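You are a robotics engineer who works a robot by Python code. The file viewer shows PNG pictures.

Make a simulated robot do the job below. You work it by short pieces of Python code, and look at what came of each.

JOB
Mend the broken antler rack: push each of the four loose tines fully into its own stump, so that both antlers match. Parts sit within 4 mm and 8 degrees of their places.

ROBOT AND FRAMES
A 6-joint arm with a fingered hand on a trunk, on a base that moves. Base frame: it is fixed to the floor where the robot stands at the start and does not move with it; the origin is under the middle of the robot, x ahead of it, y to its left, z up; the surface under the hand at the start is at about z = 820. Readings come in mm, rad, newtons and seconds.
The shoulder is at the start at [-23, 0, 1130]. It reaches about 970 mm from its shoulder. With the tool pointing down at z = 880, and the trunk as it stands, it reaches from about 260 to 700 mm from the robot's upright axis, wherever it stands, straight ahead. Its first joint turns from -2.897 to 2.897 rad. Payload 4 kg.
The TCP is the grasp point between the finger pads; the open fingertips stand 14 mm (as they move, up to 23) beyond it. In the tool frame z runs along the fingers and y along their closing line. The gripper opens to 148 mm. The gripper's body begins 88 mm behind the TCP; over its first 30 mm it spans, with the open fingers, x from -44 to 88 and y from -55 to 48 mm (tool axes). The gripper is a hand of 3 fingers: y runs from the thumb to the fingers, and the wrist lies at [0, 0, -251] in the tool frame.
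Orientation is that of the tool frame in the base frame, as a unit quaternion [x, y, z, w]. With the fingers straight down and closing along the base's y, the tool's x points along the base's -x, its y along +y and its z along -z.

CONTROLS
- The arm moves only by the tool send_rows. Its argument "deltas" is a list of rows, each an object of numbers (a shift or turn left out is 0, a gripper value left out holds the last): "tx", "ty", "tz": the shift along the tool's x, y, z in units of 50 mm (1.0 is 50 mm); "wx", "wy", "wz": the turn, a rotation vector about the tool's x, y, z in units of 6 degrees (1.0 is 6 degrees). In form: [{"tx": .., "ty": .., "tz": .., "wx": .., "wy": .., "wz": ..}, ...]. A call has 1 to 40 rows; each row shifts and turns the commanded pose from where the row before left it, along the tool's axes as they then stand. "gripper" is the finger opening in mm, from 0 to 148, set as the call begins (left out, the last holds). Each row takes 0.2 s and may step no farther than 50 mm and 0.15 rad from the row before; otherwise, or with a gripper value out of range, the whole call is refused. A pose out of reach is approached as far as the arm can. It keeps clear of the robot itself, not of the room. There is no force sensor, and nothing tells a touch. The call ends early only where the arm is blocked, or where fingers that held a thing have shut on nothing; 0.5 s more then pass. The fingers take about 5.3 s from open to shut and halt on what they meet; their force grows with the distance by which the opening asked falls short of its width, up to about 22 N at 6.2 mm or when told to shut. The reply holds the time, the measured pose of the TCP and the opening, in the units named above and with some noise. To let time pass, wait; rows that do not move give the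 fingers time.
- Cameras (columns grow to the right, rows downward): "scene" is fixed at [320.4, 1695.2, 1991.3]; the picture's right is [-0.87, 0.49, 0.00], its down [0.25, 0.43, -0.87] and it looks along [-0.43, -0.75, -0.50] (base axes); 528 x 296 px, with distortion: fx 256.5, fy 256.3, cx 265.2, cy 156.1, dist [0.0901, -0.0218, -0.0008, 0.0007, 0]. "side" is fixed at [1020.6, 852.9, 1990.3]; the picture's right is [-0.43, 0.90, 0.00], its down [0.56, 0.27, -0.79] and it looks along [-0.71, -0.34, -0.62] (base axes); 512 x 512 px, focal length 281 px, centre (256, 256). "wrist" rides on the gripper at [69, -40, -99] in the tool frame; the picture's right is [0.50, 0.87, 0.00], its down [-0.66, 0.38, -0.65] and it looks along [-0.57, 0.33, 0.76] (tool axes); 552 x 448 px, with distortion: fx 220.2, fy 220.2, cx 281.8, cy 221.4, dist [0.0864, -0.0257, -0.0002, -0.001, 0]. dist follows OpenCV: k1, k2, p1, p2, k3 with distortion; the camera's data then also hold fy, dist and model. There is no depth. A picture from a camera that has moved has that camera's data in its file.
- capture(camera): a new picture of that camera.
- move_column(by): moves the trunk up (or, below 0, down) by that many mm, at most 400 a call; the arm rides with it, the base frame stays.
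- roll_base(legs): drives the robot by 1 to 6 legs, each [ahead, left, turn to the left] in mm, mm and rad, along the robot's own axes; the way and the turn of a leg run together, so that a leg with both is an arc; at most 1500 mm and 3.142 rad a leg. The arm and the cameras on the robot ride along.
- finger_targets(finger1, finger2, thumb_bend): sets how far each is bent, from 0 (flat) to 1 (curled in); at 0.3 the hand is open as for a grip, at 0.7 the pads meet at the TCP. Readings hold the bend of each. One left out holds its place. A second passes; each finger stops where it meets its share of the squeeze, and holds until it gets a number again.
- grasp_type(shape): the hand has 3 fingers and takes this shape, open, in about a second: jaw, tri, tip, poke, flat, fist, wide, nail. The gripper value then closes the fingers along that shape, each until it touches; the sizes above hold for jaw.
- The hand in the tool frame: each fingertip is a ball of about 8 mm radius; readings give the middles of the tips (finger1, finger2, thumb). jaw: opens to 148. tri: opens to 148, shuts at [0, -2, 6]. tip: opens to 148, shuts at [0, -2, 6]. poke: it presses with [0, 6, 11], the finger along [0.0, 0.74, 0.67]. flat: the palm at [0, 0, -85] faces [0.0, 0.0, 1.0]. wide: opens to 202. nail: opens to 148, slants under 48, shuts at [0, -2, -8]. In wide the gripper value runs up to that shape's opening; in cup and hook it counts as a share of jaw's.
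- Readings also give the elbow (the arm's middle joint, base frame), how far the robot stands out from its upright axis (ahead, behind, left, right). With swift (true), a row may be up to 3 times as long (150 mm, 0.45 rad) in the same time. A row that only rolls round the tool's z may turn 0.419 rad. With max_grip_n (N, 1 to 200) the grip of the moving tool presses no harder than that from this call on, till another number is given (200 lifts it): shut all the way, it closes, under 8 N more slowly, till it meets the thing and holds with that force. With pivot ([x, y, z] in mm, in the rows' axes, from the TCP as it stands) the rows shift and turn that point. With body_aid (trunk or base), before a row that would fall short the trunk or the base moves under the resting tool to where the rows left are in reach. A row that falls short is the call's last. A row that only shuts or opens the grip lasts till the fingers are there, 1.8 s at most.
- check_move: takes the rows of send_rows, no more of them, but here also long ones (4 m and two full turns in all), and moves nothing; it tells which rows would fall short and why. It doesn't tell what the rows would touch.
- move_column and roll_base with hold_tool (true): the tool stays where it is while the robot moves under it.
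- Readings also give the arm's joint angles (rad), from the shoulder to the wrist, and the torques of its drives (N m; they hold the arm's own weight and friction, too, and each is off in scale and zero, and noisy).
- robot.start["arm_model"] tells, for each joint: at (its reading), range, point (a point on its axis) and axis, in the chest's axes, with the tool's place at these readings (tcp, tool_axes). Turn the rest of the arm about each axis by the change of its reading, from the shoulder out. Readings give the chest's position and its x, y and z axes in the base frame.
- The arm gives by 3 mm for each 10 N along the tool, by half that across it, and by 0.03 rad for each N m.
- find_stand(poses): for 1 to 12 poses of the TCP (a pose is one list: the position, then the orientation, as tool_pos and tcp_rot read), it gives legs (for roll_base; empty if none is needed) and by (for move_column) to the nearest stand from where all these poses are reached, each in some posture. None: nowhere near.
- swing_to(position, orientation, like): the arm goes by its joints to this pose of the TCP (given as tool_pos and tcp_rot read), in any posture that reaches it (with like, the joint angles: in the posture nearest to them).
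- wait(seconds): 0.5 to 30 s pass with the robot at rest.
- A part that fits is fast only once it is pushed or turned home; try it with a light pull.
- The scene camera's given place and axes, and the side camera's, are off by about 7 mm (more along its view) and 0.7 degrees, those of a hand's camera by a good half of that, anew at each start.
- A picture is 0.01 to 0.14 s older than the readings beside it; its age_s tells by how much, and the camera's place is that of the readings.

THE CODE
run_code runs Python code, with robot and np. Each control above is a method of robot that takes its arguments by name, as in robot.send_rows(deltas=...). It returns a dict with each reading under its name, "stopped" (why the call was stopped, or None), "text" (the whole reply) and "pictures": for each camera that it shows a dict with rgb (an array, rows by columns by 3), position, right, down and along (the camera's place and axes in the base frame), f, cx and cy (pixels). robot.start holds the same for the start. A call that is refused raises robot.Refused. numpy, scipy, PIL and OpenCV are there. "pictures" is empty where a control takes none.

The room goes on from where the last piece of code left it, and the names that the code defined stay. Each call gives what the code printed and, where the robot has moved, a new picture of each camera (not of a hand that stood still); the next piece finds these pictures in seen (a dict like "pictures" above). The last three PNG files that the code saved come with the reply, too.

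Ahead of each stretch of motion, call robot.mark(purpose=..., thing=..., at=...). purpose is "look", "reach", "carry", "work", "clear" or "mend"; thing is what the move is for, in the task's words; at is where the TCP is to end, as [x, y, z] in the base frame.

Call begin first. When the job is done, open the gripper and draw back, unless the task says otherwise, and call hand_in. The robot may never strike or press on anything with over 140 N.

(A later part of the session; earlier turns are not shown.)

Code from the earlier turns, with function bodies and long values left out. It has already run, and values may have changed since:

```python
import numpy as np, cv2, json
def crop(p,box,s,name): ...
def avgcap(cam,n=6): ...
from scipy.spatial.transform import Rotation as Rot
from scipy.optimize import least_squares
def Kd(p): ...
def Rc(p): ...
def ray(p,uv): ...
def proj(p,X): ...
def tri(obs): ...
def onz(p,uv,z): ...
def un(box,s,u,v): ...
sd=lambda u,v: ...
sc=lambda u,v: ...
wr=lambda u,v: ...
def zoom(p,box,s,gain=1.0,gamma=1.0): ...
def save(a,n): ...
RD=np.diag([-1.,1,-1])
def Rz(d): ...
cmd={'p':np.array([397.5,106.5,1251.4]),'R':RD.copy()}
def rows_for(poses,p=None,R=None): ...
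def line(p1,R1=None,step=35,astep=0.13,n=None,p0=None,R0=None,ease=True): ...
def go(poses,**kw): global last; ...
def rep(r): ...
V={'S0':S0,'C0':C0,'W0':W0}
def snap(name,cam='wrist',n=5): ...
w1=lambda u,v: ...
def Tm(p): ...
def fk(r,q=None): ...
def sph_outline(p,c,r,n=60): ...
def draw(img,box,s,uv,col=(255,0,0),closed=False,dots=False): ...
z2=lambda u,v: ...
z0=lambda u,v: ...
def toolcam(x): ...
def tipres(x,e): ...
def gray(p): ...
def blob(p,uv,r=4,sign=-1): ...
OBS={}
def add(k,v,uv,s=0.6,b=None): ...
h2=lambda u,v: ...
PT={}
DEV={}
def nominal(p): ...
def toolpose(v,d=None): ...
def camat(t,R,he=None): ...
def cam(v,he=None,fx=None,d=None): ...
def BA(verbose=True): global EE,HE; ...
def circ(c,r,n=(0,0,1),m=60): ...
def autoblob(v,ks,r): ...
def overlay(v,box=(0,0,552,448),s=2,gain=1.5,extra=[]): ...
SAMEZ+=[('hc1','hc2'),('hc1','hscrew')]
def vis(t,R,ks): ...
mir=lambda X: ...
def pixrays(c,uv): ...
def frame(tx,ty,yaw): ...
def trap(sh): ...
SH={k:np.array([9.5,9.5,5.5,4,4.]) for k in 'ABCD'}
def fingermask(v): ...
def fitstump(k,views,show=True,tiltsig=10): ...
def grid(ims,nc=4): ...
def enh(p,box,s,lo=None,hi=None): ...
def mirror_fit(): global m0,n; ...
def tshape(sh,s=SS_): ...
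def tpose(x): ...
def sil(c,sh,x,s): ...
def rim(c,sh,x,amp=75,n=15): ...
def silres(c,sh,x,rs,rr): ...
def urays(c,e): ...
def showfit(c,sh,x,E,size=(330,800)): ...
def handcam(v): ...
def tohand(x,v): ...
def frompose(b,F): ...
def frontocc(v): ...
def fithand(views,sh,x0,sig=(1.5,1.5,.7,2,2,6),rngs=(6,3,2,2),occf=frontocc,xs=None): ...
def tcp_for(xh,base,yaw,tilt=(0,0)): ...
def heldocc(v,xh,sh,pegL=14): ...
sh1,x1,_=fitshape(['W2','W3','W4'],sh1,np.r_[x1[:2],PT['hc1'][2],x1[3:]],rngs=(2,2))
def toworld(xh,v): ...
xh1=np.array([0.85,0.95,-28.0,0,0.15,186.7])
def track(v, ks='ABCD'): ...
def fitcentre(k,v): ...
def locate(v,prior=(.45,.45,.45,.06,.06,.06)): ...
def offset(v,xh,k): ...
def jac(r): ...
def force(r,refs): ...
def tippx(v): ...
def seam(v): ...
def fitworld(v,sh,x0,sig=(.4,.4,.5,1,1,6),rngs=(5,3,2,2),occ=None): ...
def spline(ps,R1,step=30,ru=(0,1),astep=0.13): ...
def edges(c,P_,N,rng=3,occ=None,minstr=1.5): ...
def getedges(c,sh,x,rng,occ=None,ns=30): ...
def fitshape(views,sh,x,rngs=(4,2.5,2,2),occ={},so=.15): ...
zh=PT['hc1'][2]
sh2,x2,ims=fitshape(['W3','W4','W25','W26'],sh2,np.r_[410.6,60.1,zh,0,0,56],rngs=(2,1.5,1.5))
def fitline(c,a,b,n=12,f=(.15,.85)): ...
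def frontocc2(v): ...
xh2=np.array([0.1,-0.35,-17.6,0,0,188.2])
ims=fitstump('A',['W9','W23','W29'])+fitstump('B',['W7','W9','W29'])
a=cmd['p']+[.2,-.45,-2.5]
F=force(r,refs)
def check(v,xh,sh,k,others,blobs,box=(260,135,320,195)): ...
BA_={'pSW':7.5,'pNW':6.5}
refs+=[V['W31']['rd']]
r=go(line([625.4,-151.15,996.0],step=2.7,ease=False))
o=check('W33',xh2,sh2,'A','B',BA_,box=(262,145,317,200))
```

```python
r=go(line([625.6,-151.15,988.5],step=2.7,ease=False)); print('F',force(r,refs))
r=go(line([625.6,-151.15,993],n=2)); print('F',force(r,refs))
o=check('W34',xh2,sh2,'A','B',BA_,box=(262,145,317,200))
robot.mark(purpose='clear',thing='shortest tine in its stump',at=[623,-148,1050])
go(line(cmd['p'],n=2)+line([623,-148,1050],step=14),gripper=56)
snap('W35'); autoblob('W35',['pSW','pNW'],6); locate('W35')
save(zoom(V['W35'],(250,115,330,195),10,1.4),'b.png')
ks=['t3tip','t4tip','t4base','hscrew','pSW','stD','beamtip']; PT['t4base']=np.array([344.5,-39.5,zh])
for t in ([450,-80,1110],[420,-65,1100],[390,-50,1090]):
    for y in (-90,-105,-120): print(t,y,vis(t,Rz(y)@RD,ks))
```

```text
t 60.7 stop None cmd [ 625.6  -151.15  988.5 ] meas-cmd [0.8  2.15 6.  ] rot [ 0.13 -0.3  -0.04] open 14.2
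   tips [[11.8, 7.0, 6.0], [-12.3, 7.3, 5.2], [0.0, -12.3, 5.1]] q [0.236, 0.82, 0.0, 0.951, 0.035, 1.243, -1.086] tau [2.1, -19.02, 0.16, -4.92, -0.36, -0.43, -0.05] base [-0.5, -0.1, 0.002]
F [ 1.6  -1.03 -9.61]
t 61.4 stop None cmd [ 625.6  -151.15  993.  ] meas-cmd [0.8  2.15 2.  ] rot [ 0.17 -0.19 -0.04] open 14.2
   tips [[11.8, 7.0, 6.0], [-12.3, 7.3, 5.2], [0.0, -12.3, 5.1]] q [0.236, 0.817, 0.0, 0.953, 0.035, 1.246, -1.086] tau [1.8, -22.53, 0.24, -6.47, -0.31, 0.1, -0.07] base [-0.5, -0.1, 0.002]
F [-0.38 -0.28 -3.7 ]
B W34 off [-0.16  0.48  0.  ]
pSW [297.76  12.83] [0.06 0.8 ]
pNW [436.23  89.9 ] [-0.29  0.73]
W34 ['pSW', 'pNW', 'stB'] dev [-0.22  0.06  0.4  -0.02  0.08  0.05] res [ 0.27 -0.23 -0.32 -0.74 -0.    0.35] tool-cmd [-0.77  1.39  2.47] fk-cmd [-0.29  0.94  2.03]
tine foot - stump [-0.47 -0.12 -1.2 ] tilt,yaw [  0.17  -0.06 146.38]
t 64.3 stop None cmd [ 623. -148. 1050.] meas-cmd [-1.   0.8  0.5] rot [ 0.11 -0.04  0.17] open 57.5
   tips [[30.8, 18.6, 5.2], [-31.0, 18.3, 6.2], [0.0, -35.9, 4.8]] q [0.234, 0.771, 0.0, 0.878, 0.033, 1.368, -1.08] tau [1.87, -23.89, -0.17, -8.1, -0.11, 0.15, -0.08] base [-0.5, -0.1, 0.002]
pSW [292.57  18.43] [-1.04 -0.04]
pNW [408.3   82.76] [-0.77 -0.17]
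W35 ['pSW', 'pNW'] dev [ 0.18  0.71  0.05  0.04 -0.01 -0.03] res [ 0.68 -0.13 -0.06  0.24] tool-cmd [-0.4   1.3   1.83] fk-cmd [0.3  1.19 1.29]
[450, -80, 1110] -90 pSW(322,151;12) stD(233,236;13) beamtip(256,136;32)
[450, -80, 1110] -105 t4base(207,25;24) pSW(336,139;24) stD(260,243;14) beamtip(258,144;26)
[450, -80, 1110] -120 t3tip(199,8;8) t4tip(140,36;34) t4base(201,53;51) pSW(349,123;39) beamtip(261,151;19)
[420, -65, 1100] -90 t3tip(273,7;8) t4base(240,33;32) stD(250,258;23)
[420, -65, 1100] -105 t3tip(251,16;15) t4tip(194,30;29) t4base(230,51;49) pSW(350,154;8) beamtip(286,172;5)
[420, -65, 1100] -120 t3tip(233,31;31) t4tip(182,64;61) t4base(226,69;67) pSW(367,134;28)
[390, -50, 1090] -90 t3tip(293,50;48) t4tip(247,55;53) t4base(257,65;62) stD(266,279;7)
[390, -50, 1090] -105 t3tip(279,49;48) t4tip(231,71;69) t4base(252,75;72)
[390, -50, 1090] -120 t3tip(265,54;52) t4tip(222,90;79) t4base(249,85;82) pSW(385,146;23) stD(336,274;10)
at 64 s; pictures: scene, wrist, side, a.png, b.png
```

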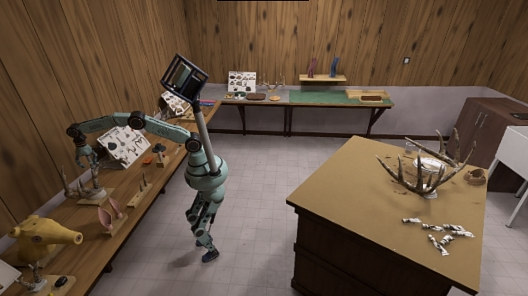

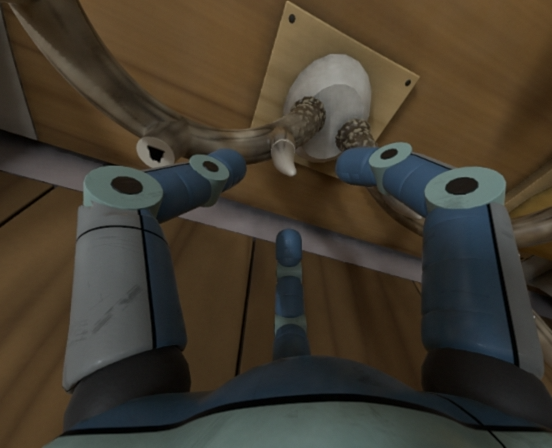

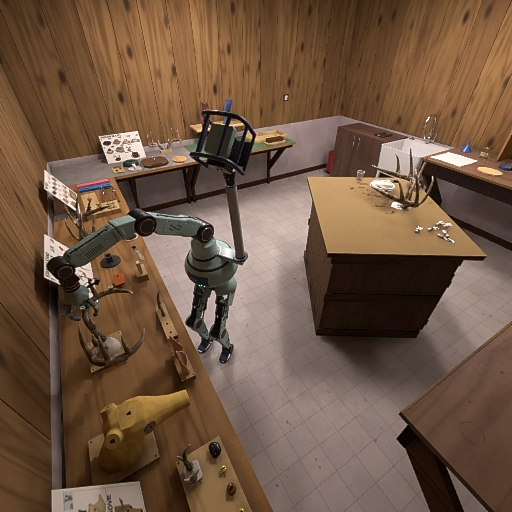

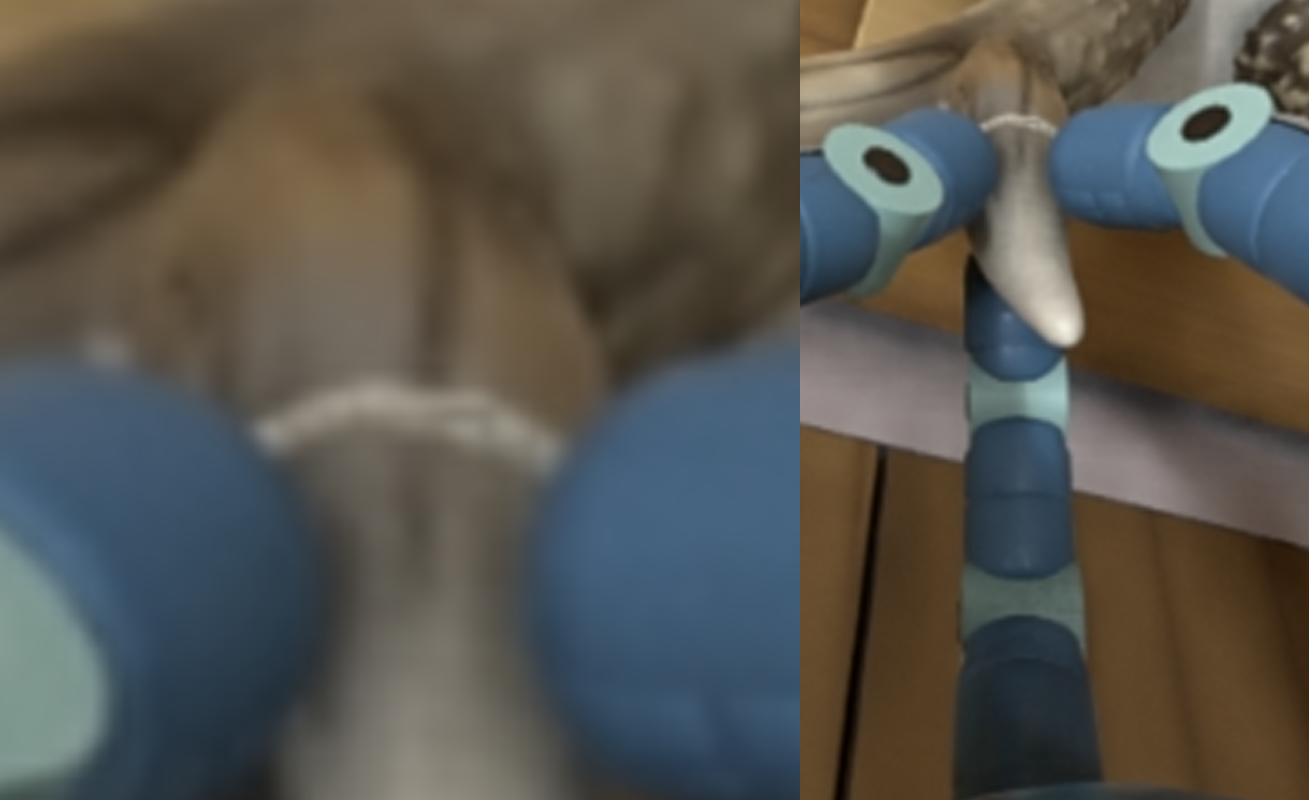

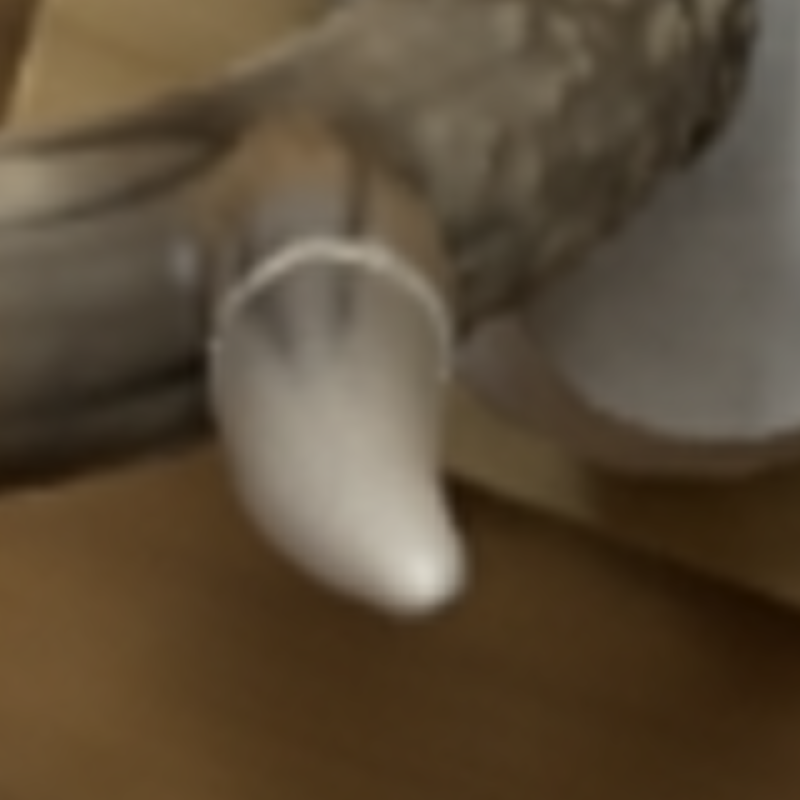

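```python
robot.mark(purpose='reach',thing='longest loose tine in the holder',at=[344,-36,908])
go(spline([[615,-140,1085],[520,-98,1100],[425,-66,1088]],Rz(-120)@RD,step=30))
snap('W36'); save(overlay('W36'),'a.png'); save(zoom(V['W36'],(130,0,290,130),7,1.4),'b.png')
```

```text
t 67.2 stop None cmd [ 425.  -66. 1088.] meas-cmd [-1.3  0.2  2.2] rot [0. 0. 0.] open 57.5
   tips [[30.8, 18.6, 5.2], [-31.0, 18.3, 6.2], [0.0, -35.9, 4.8]] q [0.157, 0.138, 0.0, 1.833, 0.023, 1.044, 0.358] tau [0.79, -14.24, -0.04, -7.0, -0.17, 0.01, -0.04] base [-0.5, -0.1, 0.002]
at 67 s; pictures: scene, wrist, side, a.png, b.png
```

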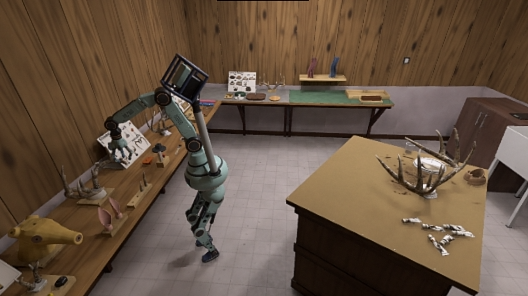

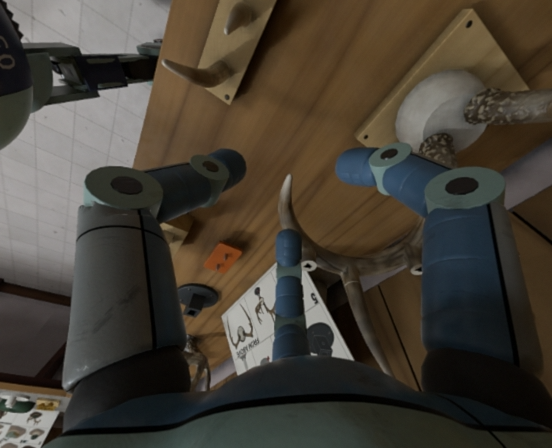

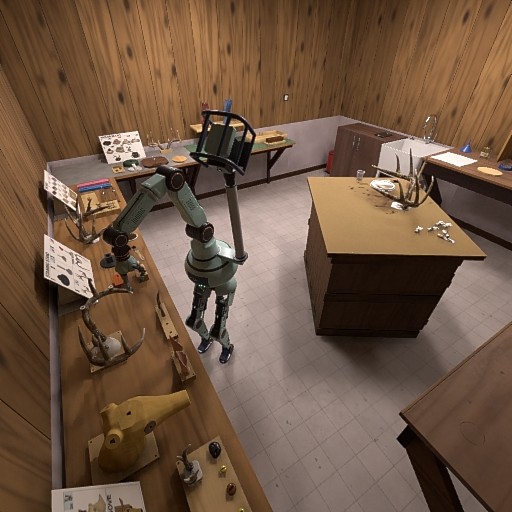

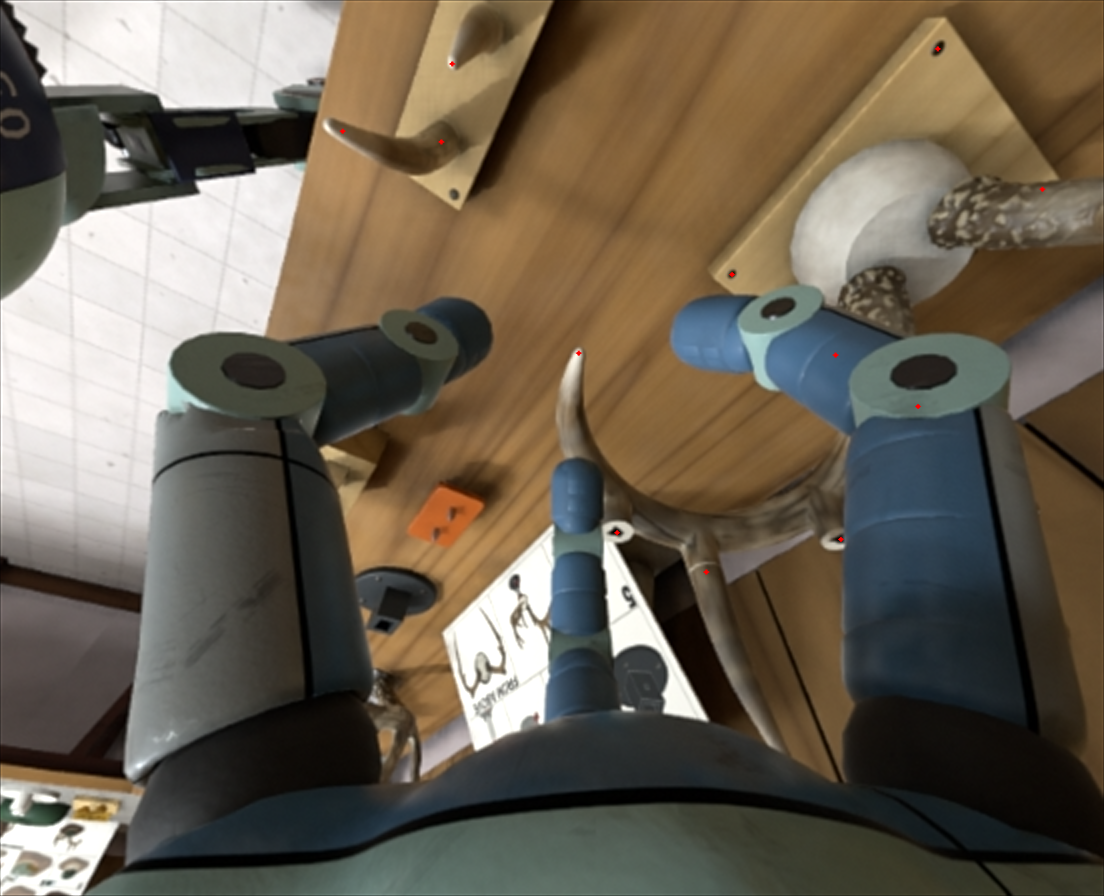

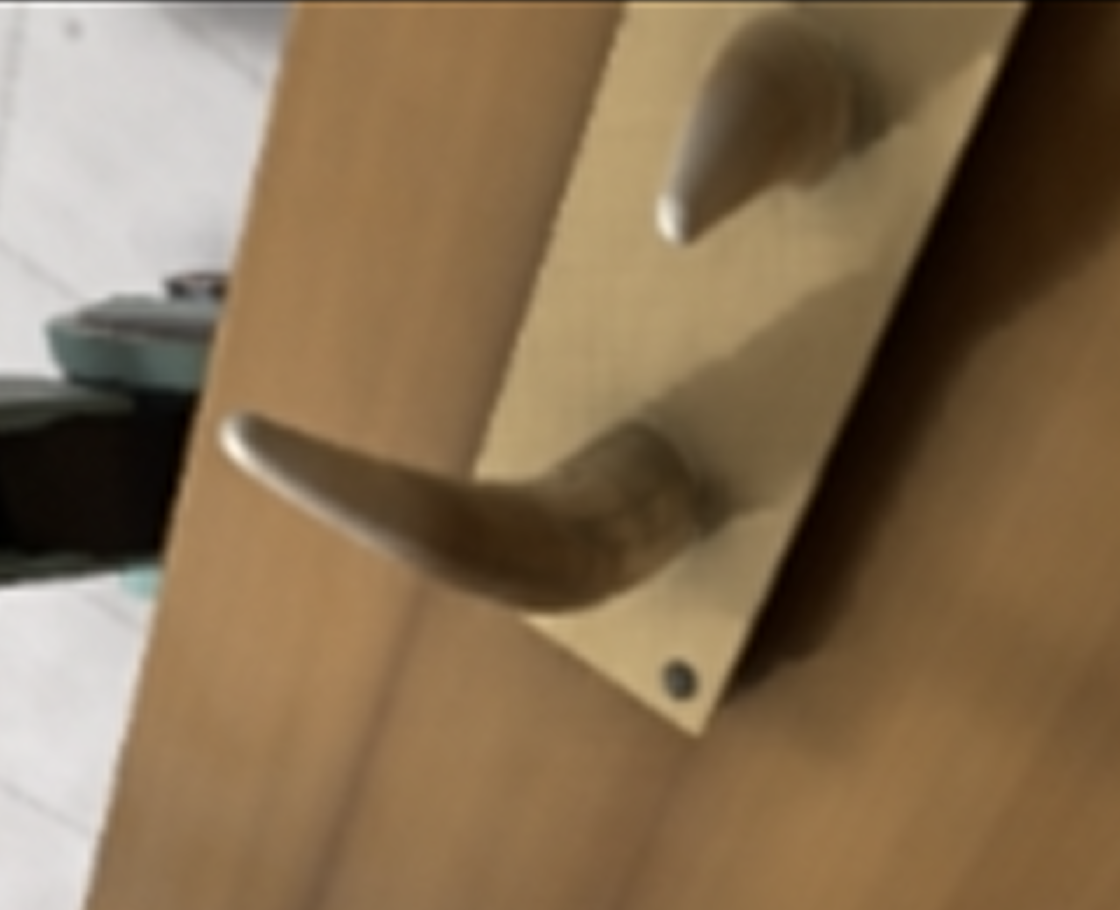

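```python
del PT['t4base']
autoblob('W36',['pSW','pNW'],{'pSW':4,'pNW':5.5}); add('beamtip','W36',h2(579,353),.6); add('stD','W36',h2(617,531),.5)
add('t4tip','W36',un((130,0),7,243,434),.6); add('t3tip','W36',un((130,0),7,677,220),.6); add('hs2','W36',un((130,0),7,680,680),b=4.5)
OBS['t4tip']['S0']=(OBS['t4tip']['S0'][0],1.2)
BA(False); zh=PT['hc1'][2]; PT['hs2']=onz(cam('W36'),OBS['hs2']['W36'][0],zh); print(PT['t4tip'],PT['t3tip'],PT['hs2'],zh)
sh4=np.r_[139.3,25.6,2.3,0,0,10.7,10.5,10.1,9.6,8.9,8,7,5.7,4.3,2.4]
d=onz(cam('W36'),OBS['t4tip']['W36'][0],zh+139.3)-[344.5,-39.5,zh]; print(d)
LUMW=1.0
sh4,x4,ims=fitshape(['W36'],sh4,np.r_[344.5,-39.5,zh,0,0,np.degrees(np.arctan2(d[1],d[0]))],rngs=(3,2,2))
save(showfit(cam('W36'),sh4,x4,getedges(cam('W36'),sh4,x4,2),(900,500)),'a.png')
```

```text
pSW [365.54 136.76] [ 0.02 -0.21]
pNW [468.41  23.92] [ 0.47 -0.2 ]
cost 88.07117262628564 582 HE [-7.62 -1.17 -1.13  0.45 -0.32 -0.23] [0.2  0.18 1.11 0.04 0.04 0.03] [-0.88  8.99  0.49] {'S': array([2.66, 0.66, 2.68, 0.32, 0.03, 0.02]), 'C': array([ 3.22,  5.53, -1.23,  0.7 ,  0.6 ,  0.3 ])}
[334.95 -16.34 984.74] [370.84  -1.14 917.53] [347.44 -68.29 846.35] 846.3479022770351
[ -9.21  23.26 139.3 ]
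shape [139.94  28.39   2.85   0.04   0.    10.38  10.2    9.63   9.03   8.3    7.41   6.22   4.76   3.11   1.64] 
xy,yaw [345.05 -39.78 113.76] [0.51 0.34 3.92] off [-0. -0.] rms 0.31348694735253435
at 67 s; pictures: a.png
```

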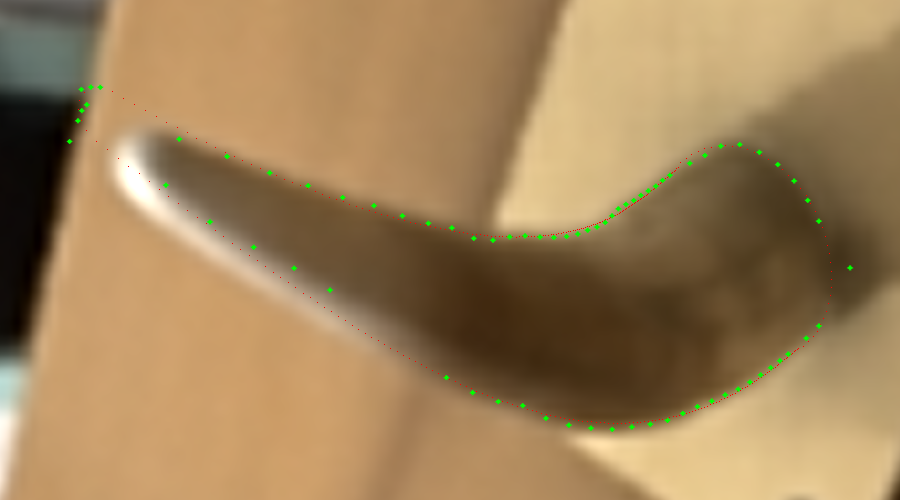

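```python
def grip_pose(sh,x,h,yaw):
    b,F=tpose(x); C,_=tshape(sh,np.array([h/sh[0],h/sh[0]+.01])); g=b+F@C[0]; T=F@(C[1]-C[0]); T/=np.linalg.norm(T)
    ax=np.cross([0,0,1],T); A=Rot.from_rotvec(ax/np.linalg.norm(ax)*np.arccos(T[2])).as_matrix()@Rz(yaw)
    return g+5.5*T-A@np.array([.3,.3,0]),A@RD,T
sh4=np.r_[139.2,25.2,2.65,0,0,10.6,10.4,10,9.4,8.7,7.8,6.8,5.6,4.2,2.4]; x4=np.r_[344.8,-39.6,zh,0,0,112]
p,R,T=grip_pose(sh4,x4,55.5,-127); print(p,T)
path=spline([[380,-42,1080],p+125*T,p+95*T],R,step=22)
print(robot.check_move(deltas=rows_for(path+[(p,R)]))['text'])
go(path)
snap('W37'); save(overlay('W37'),'a.png'); save(zoom(V['W37'],(250,70,360,190),8,1.4),'b.png')
```

```text
[343.7  -36.59 907.27] [-0.04  0.1   0.99]
every row is in reach
fingertips at the last pose, as now bent (base frame): [[376.0, -23.0, 902.0], [339.0, -72.0, 905.0], [315.0, -15.0, 900.0]]
t 69.3 stop None cmd [ 339.9   -27.19 1001.73] meas-cmd [0.2  0.59 1.87] rot [0.08 0.17 0.43] open 57.5
   tips [[30.8, 18.6, 5.2], [-31.0, 18.3, 6.2], [0.0, -35.9, 4.8]] q [0.007, 0.045, 0.0, 2.269, -0.155, 0.668, 0.752] tau [1.24, -11.45, -0.12, -6.05, -0.11, 0.01, -0.06] base [-0.5, -0.1, 0.002]
at 69 s; pictures: scene, wrist, side, a.png, b.png
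```

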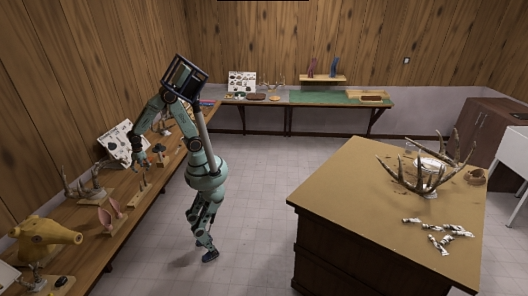

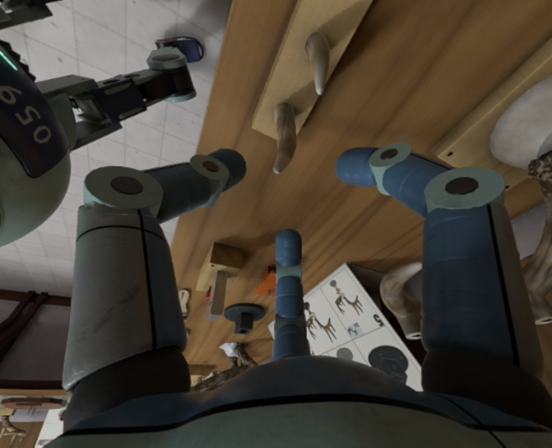

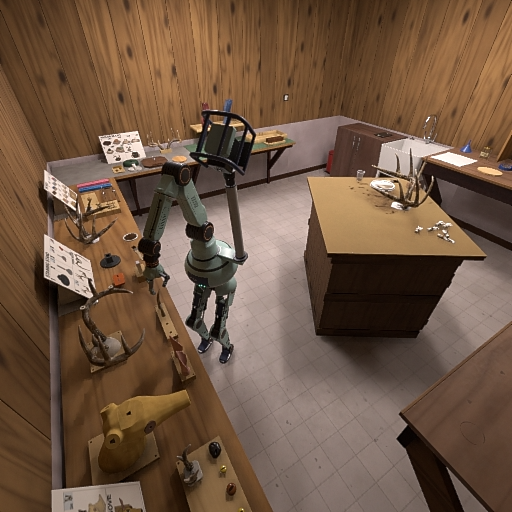

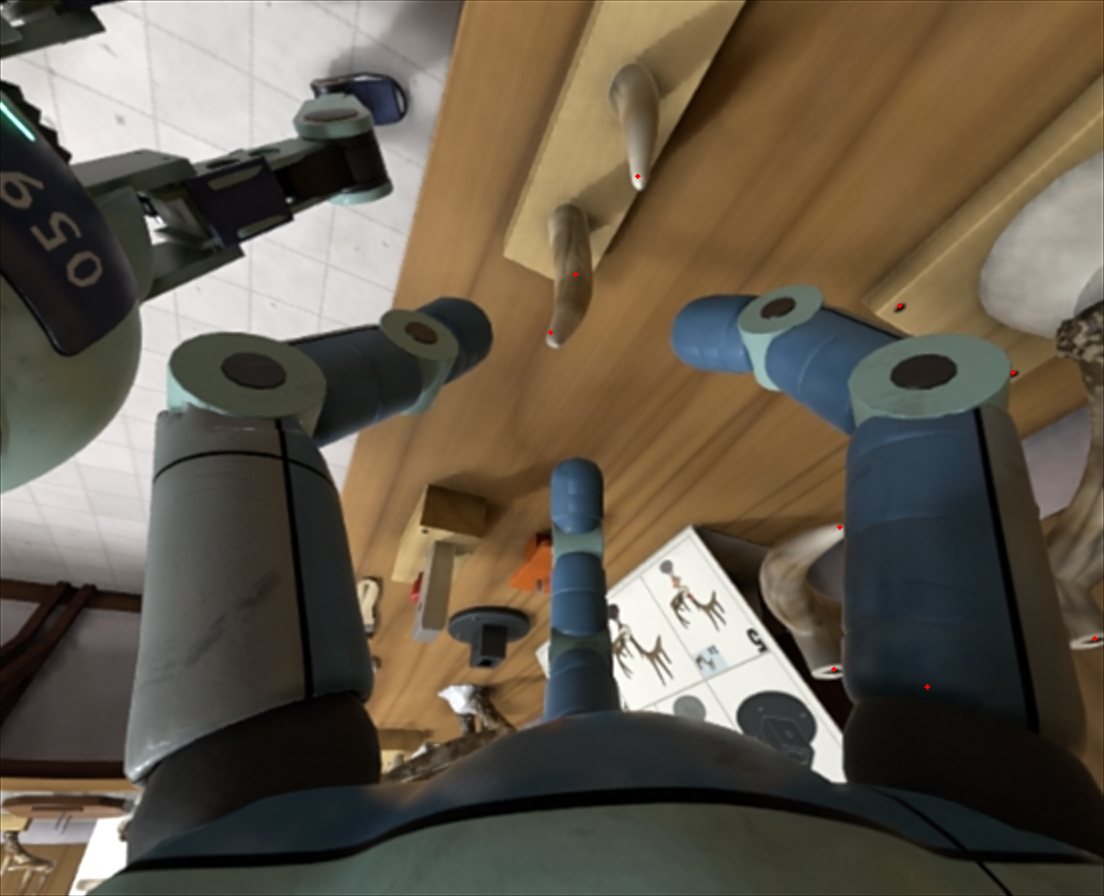

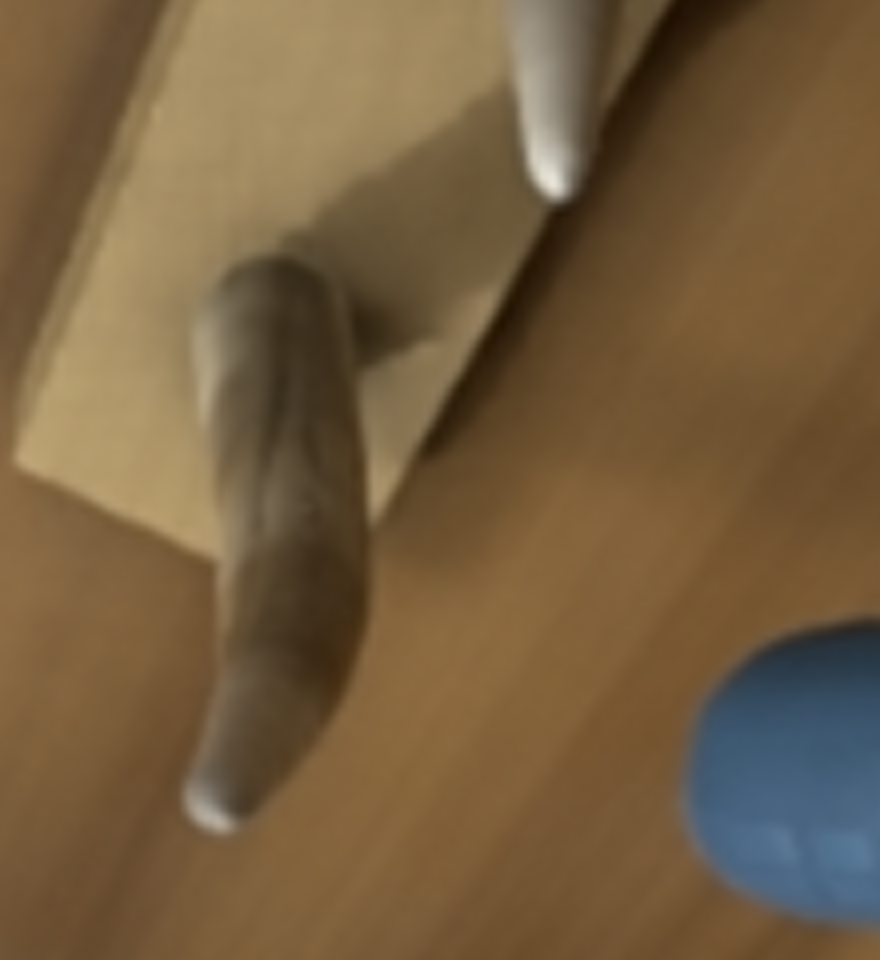

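```python
autoblob('W37',['pSW','pSE'],{'pSW':4,'pSE':2.5}); add('t4tip','W37',un((250,70),8,219,798),.5); add('t3tip','W37',un((250,70),8,558,177),.5); add('stD','W37',h2(831,671),.7)
add('hc3','W37',un((250,70),8,13,462),.4); add('hc3','W25',un((130,110),5,150,742),5)
del OBS['hc3']['W25']
BA(False); zh=PT['hc1'][2]; print(PT['t4tip'],PT['t3tip'],DEV['W37'],toolpose('W37')[0]-cmd['p'])
c=cam('W37'); print('base',onz(c,un((250,70),8,273,343),zh), onz(c,h2(633,90),zh))
```

```text
pSW [449.42 152.38] [0.31 1.13]
pSE [506.12 185.83] [0.45 0.78]
cost 97.8746707322658 598 HE [-7.56 -1.24 -1.67  0.46 -0.32 -0.21] [0.19 0.18 1.1  0.04 0.04 0.03] [-1.33  9.    0.41] {'S': array([2.49, 0.58, 2.86, 0.31, 0.04, 0.03]), 'C': array([ 3.26,  5.25, -1.24,  0.67,  0.61,  0.31])}
[335.71 -16.29 987.06] [370.89  -1.69 918.3 ] [-0.21  1.04 -0.4   0.01  0.05 -0.02] [0.95 0.19 1.63]
base [345.58 -40.15 846.85] [379.81  10.81 846.85]
at 69 s; pictures: none, as the robot has not moved
```

```python
sh4[:2]=[140.2,25.5]; x4=np.r_[345.3,-39.9,zh,0,0,112.2]
p,R,T=grip_pose(sh4,x4,58,-127); print(p,T); pg=p-[.6,.2,.5]
go(line(pg+30*T,R,step=14),gripper=36)
snap('W38'); autoblob('W38',['pSW'],4.5); save(overlay('W38'),'a.png'); save(zoom(V['W38'],(230,60,380,320),4,1.5),'b.png')
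```

```text
[344.08 -36.63 910.27] [-0.04  0.11  0.99]
t 71.0 stop None cmd [342.19 -33.66 939.57] meas-cmd [-0.99  0.06  1.63] rot [ 0.26 -0.04 -0.07] open 36.6
   tips [[21.8, 12.4, 5.9], [-21.1, 12.9, 6.3], [0.1, -25.9, 5.6]] q [0.021, 0.192, 0.0, 2.321, -0.22, 0.468, 0.82] tau [1.17, -11.91, 0.14, -4.98, -0.31, -0.02, 0.03] base [-0.5, -0.1, 0.002]
pSW [485.01 176.1 ] [0.94 0.01]
at 71 s; pictures: scene, wrist, side, a.png, b.png
```

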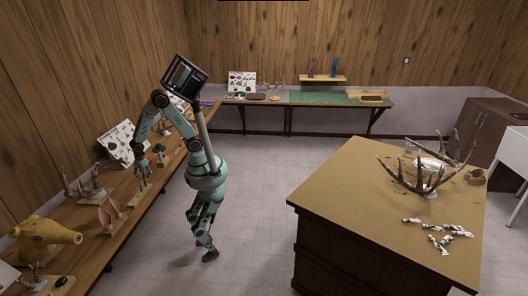

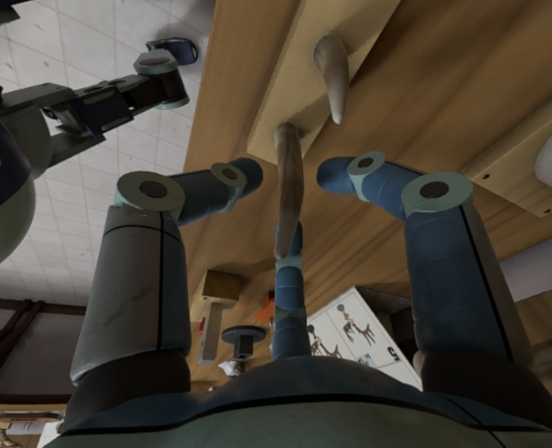

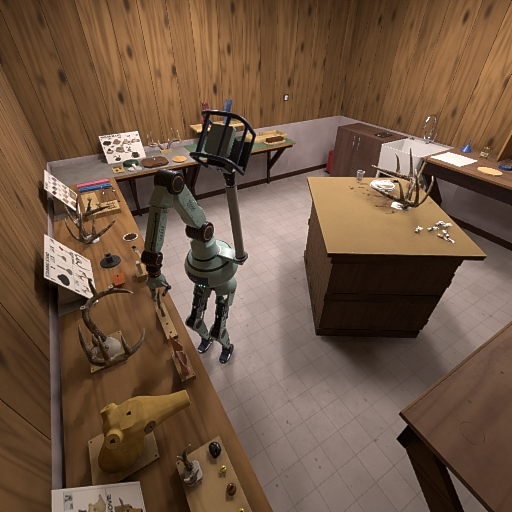

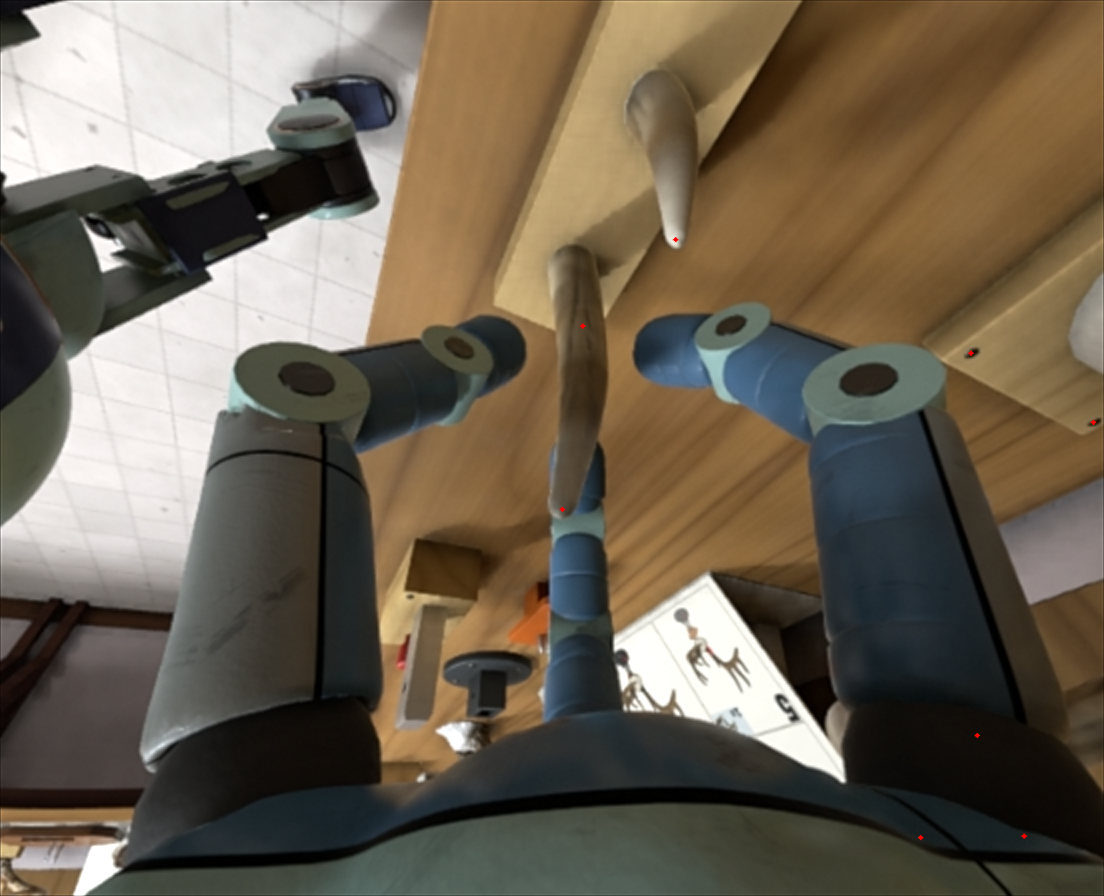

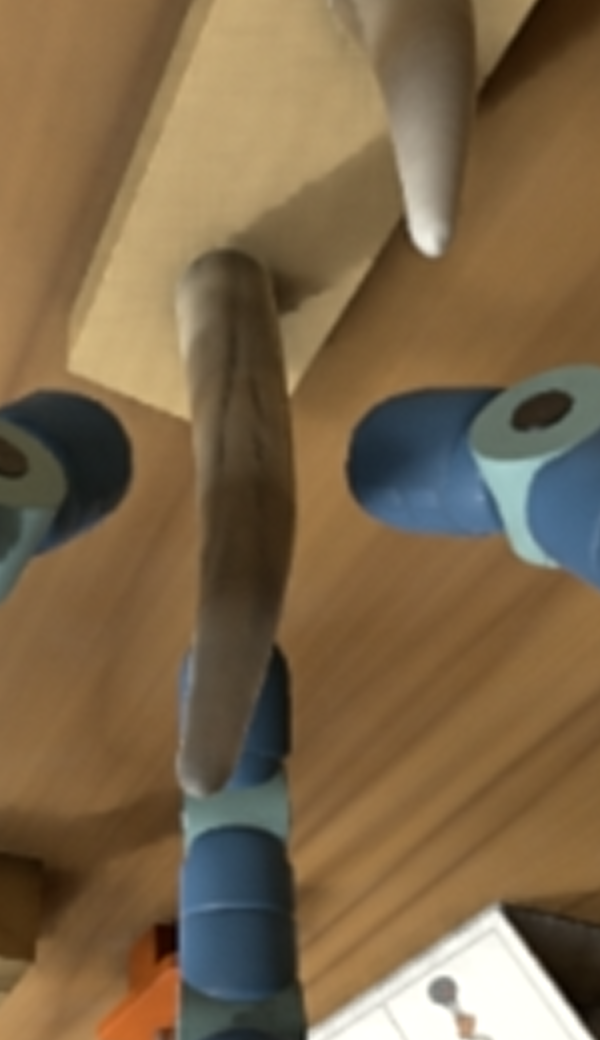

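```python
add('t4tip','W38',un((230,60),4,203,772),.6); add('t3tip','W38',un((230,60),4,431,238),.5); add('hc3','W38',un((230,60),4,66,368),.4); SAMEZ+=[('hc1','hc3')]
BA(False); zh=PT['hc1'][2]; print(zh,PT['t4tip'],PT['t3tip'],DEV['W38'],toolpose('W38')[0]-cmd['p'])
def fitshape(views,sh,x,rngs=(4,2.5,2,2),occ={},so=.15,tip=None):
    cs=[cam(v) for v in views]; z0=x[2]; sh0=sh.copy(); y=np.r_[sh,x[0],x[1],x[5],np.zeros(2*len(cs))]
    px=lambda y,j:np.r_[y[15:17]+y[18+2*j:20+2*j],z0,0,0,y[17]]
    for rng in rngs:
        E=[getedges(c,y[:15],px(y,j),rng,occ.get(views[j])) for j,c in enumerate(cs)]
        def res(y):
            r=np.concatenate([silres(c,y[:15],px(y,j),*E[j][2:])/.4 for j,c in enumerate(cs)]); r=np.sign(r)*np.sqrt(np.log(1+r*r))
            ex=[] if tip is None else (np.r_[y[15:17],z0]+Rz(y[17])@[y[1],0,y[0]]-tip)/.25
            return np.concatenate([r,ex,y[18:]/so,np.diff(y[6:15],2)/.3,(y[:6]-np.r_[sh0[:2],2.4,0,0,sh0[5]])/[5,5,.3,2,.3,1],[(y[5]-y[6]-.2)/.3,(y[14]-2.4)/.15]])
        s=least_squares(res,y); y=s.x
    sg=np.sqrt(np.diag(np.linalg.inv(s.jac.T@s.jac)))
    print('shape',y[:15],'\nxy,yaw',y[15:18],sg[15:18],'off',y[18:],'rms',np.sqrt(np.mean(s.fun**2))*.5)
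    return y[:15],np.r_[y[15:17],z0,0,0,y[17]],[showfit(c,y[:15],px(y,j),E[j]) for j,c in enumerate(cs)]
LUMW=.6; x4[2]=zh
sh4,x4,ims=fitshape(['W36','W37','W38'],sh4,x4,rngs=(2,1.5,1.5),tip=PT['t4tip']); save(np.hstack(ims),'a.png')
p,R,T=grip_pose(sh4,x4,58,-127); print(p,T)
```

```text
cost 99.64345390176159 615 HE [-7.56 -1.21 -1.64  0.46 -0.31 -0.21] [0.19 0.18 1.09 0.04 0.04 0.03] [-1.34  8.99  0.39] {'S': array([2.5 , 0.54, 2.79, 0.32, 0.04, 0.02]), 'C': array([ 3.25,  5.31, -1.23,  0.68,  0.61,  0.3 ])}
846.8037464910575 [335.55 -16.46 986.26] [370.83  -1.77 918.11] [-0.15 -0.18 -0.19  0.01  0.05 -0.03] [-0.9   0.9   0.97]
shape [139.16  25.29   2.67  -0.59  -0.21  10.39  10.38   9.76   9.08   8.62   8.05   7.06   5.55   4.2    2.41] 
xy,yaw [345.24 -39.91 113.05] [0.12 0.19 0.3 ] off [-0.07 -0.11 -0.01  0.05  0.01 -0.  ] rms 0.3420423394040123
[344.03 -36.65 910.22] [-0.05  0.11  0.99]
at 71 s; pictures: a.png
```

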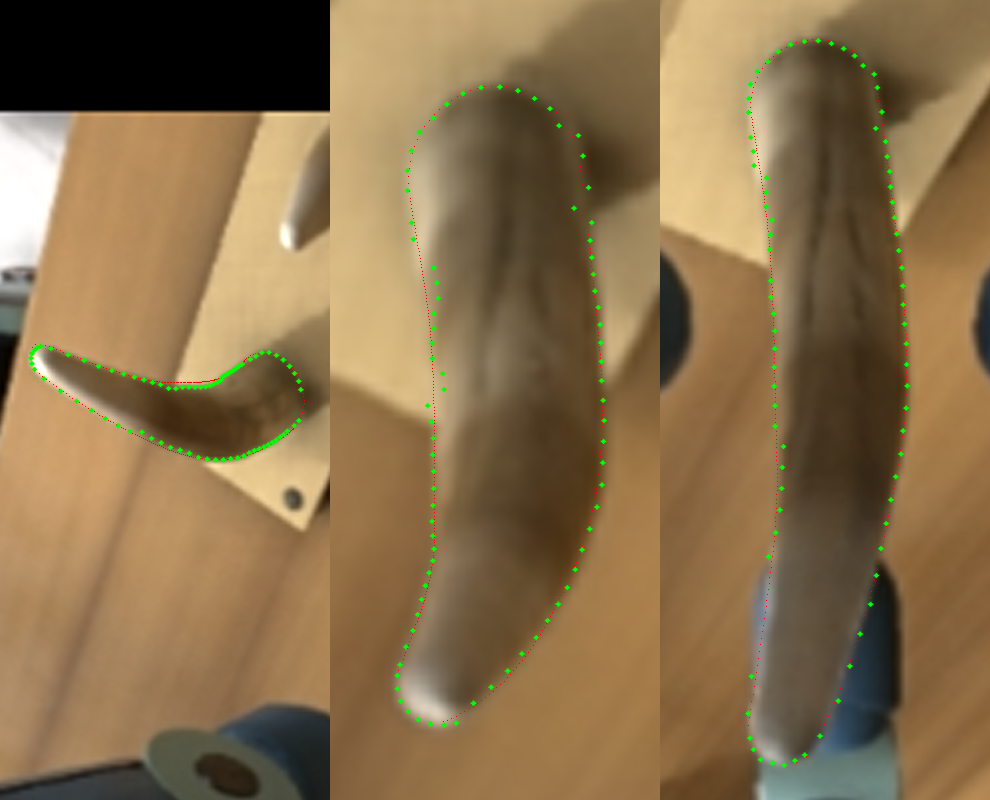

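```python
go(line(p-np.array([-.7,.8,1.0]),R,step=8),gripper=28)
snap('W39'); save(overlay('W39'),'a.png'); save(zoom(V['W39'],(230,110,380,370),4,1.5),'b.png')
```

```text
t 72.4 stop None cmd [344.73 -37.45 909.22] meas-cmd [-0.53  0.55  0.78] rot [ 0.45  0.13 -0.17] open 28.2
   tips [[19.3, 10.7, 6.3], [-19.5, 10.3, 6.1], [0.1, -21.3, 6.7]] q [0.033, 0.276, 0.0, 2.321, -0.258, 0.384, 0.853] tau [1.69, -13.56, -0.08, -4.32, -0.21, -0.03, -0.07] base [-0.5, -0.1, 0.002]
at 72 s; pictures: scene, wrist, side, a.png, b.png
```

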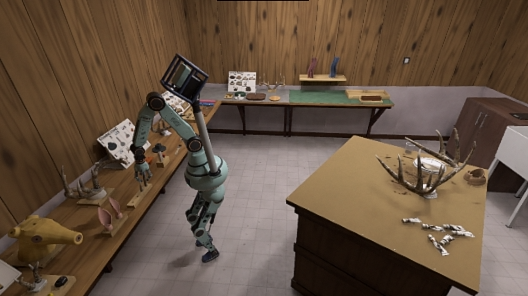

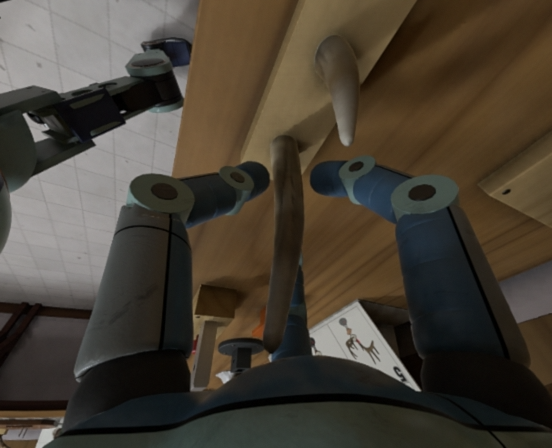

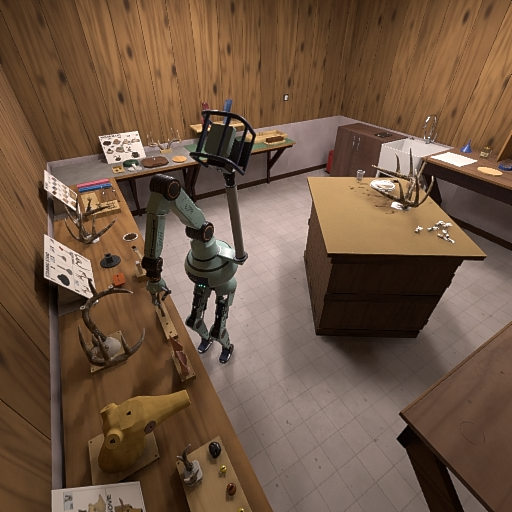

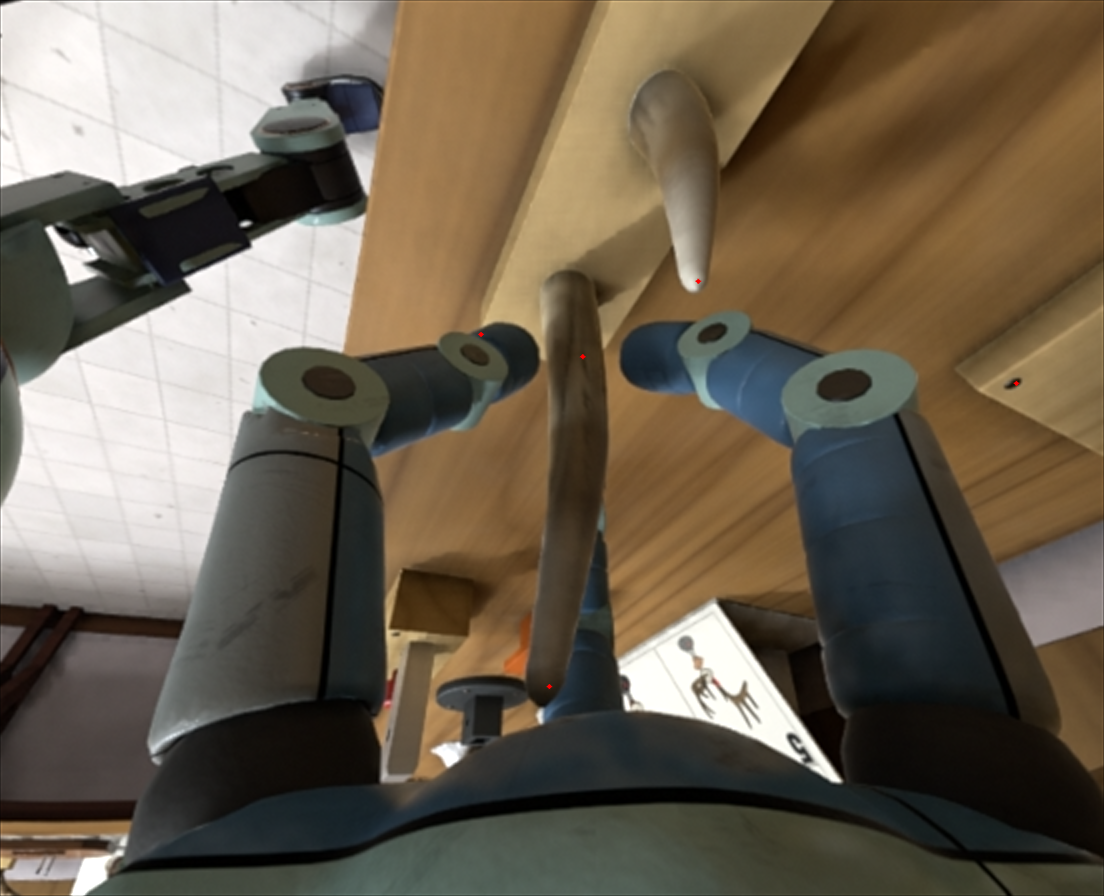

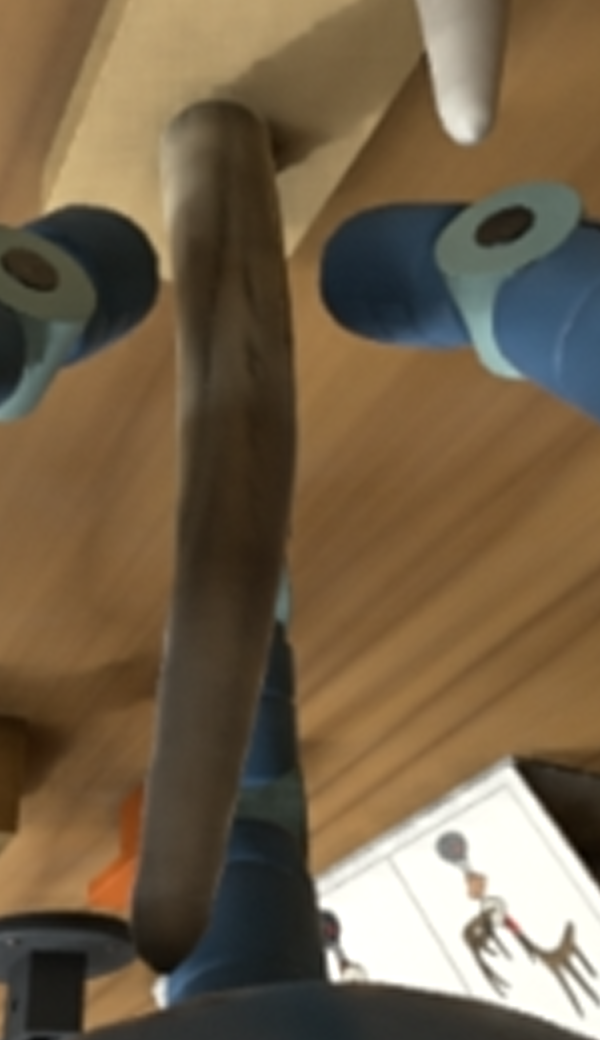

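```python
autoblob('W39',['pSW'],5.5); add('t4tip','W39',un((230,110),4,170,935),.8); add('t3tip','W39',un((230,110),4,467,121),.5)
BA(False); zh=PT['hc1'][2]; x4[2]=zh; print(zh,PT['t4tip'],DEV['W39'],toolpose('W39')[0]-cmd['p'])
sh4,x4,ims=fitshape(['W36','W37','W38','W39'],sh4,x4,rngs=(2,1.5,1.5),tip=PT['t4tip']); save(np.hstack(ims[1:]),'a.png')
def gripoff(sh,xh):
    b,F=tpose(xh); C,_=tshape(sh); C=b+C@F.T; return np.array([np.interp(-5.5,C[:,2],C[:,i]) for i in(0,1)]),C[-1]
xp4=tohand(x4,'W39'); print(xp4,gripoff(sh4,xp4)); print('t1',gripoff(sh1,xh1),'t2',gripoff(sh2,np.r_[.9,-.66,-16.9,-.65,1.07,169]))
```

```text
pSW [507.73 191.15] [-1.28  0.19]
cost 101.88892062717633 627 HE [-7.53 -1.22 -1.59  0.46 -0.31 -0.21] [0.19 0.17 1.07 0.04 0.04 0.03] [-1.23  9.    0.45] {'S': array([2.46, 0.59, 2.81, 0.32, 0.04, 0.02]), 'C': array([ 3.23,  5.34, -1.23,  0.68,  0.61,  0.3 ])}
846.7294440896616 [335.55 -16.34 986.4 ] [ 0.6   0.07  0.15  0.01 -0.02  0.03] [-0.24  0.27  1.21]
shape [139.14  25.41   2.68  -0.85  -0.34  10.51  10.57   9.87   9.13   8.68   8.08   7.05   5.52   4.24   2.41] 
xy,yaw [345.05 -40.02 112.75] [0.1  0.17 0.26] off [-0.06 -0.05  0.06  0.    0.06 -0.05 -0.17  0.01] rms 0.35779625274478544
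[ -1.58  -3.82 -63.63  -5.37   3.15 239.87] (array([ 0.33, -0.42]), array([ -6.63, -12.65,  77.44]))
t1 (array([1.06, 0.83]), array([-19.39,  -1.46,  75.73])) t2 (array([ 0.71, -0.51]), array([-5.6 ,  1.25, 26.17]))
at 72 s; pictures: a.png
```

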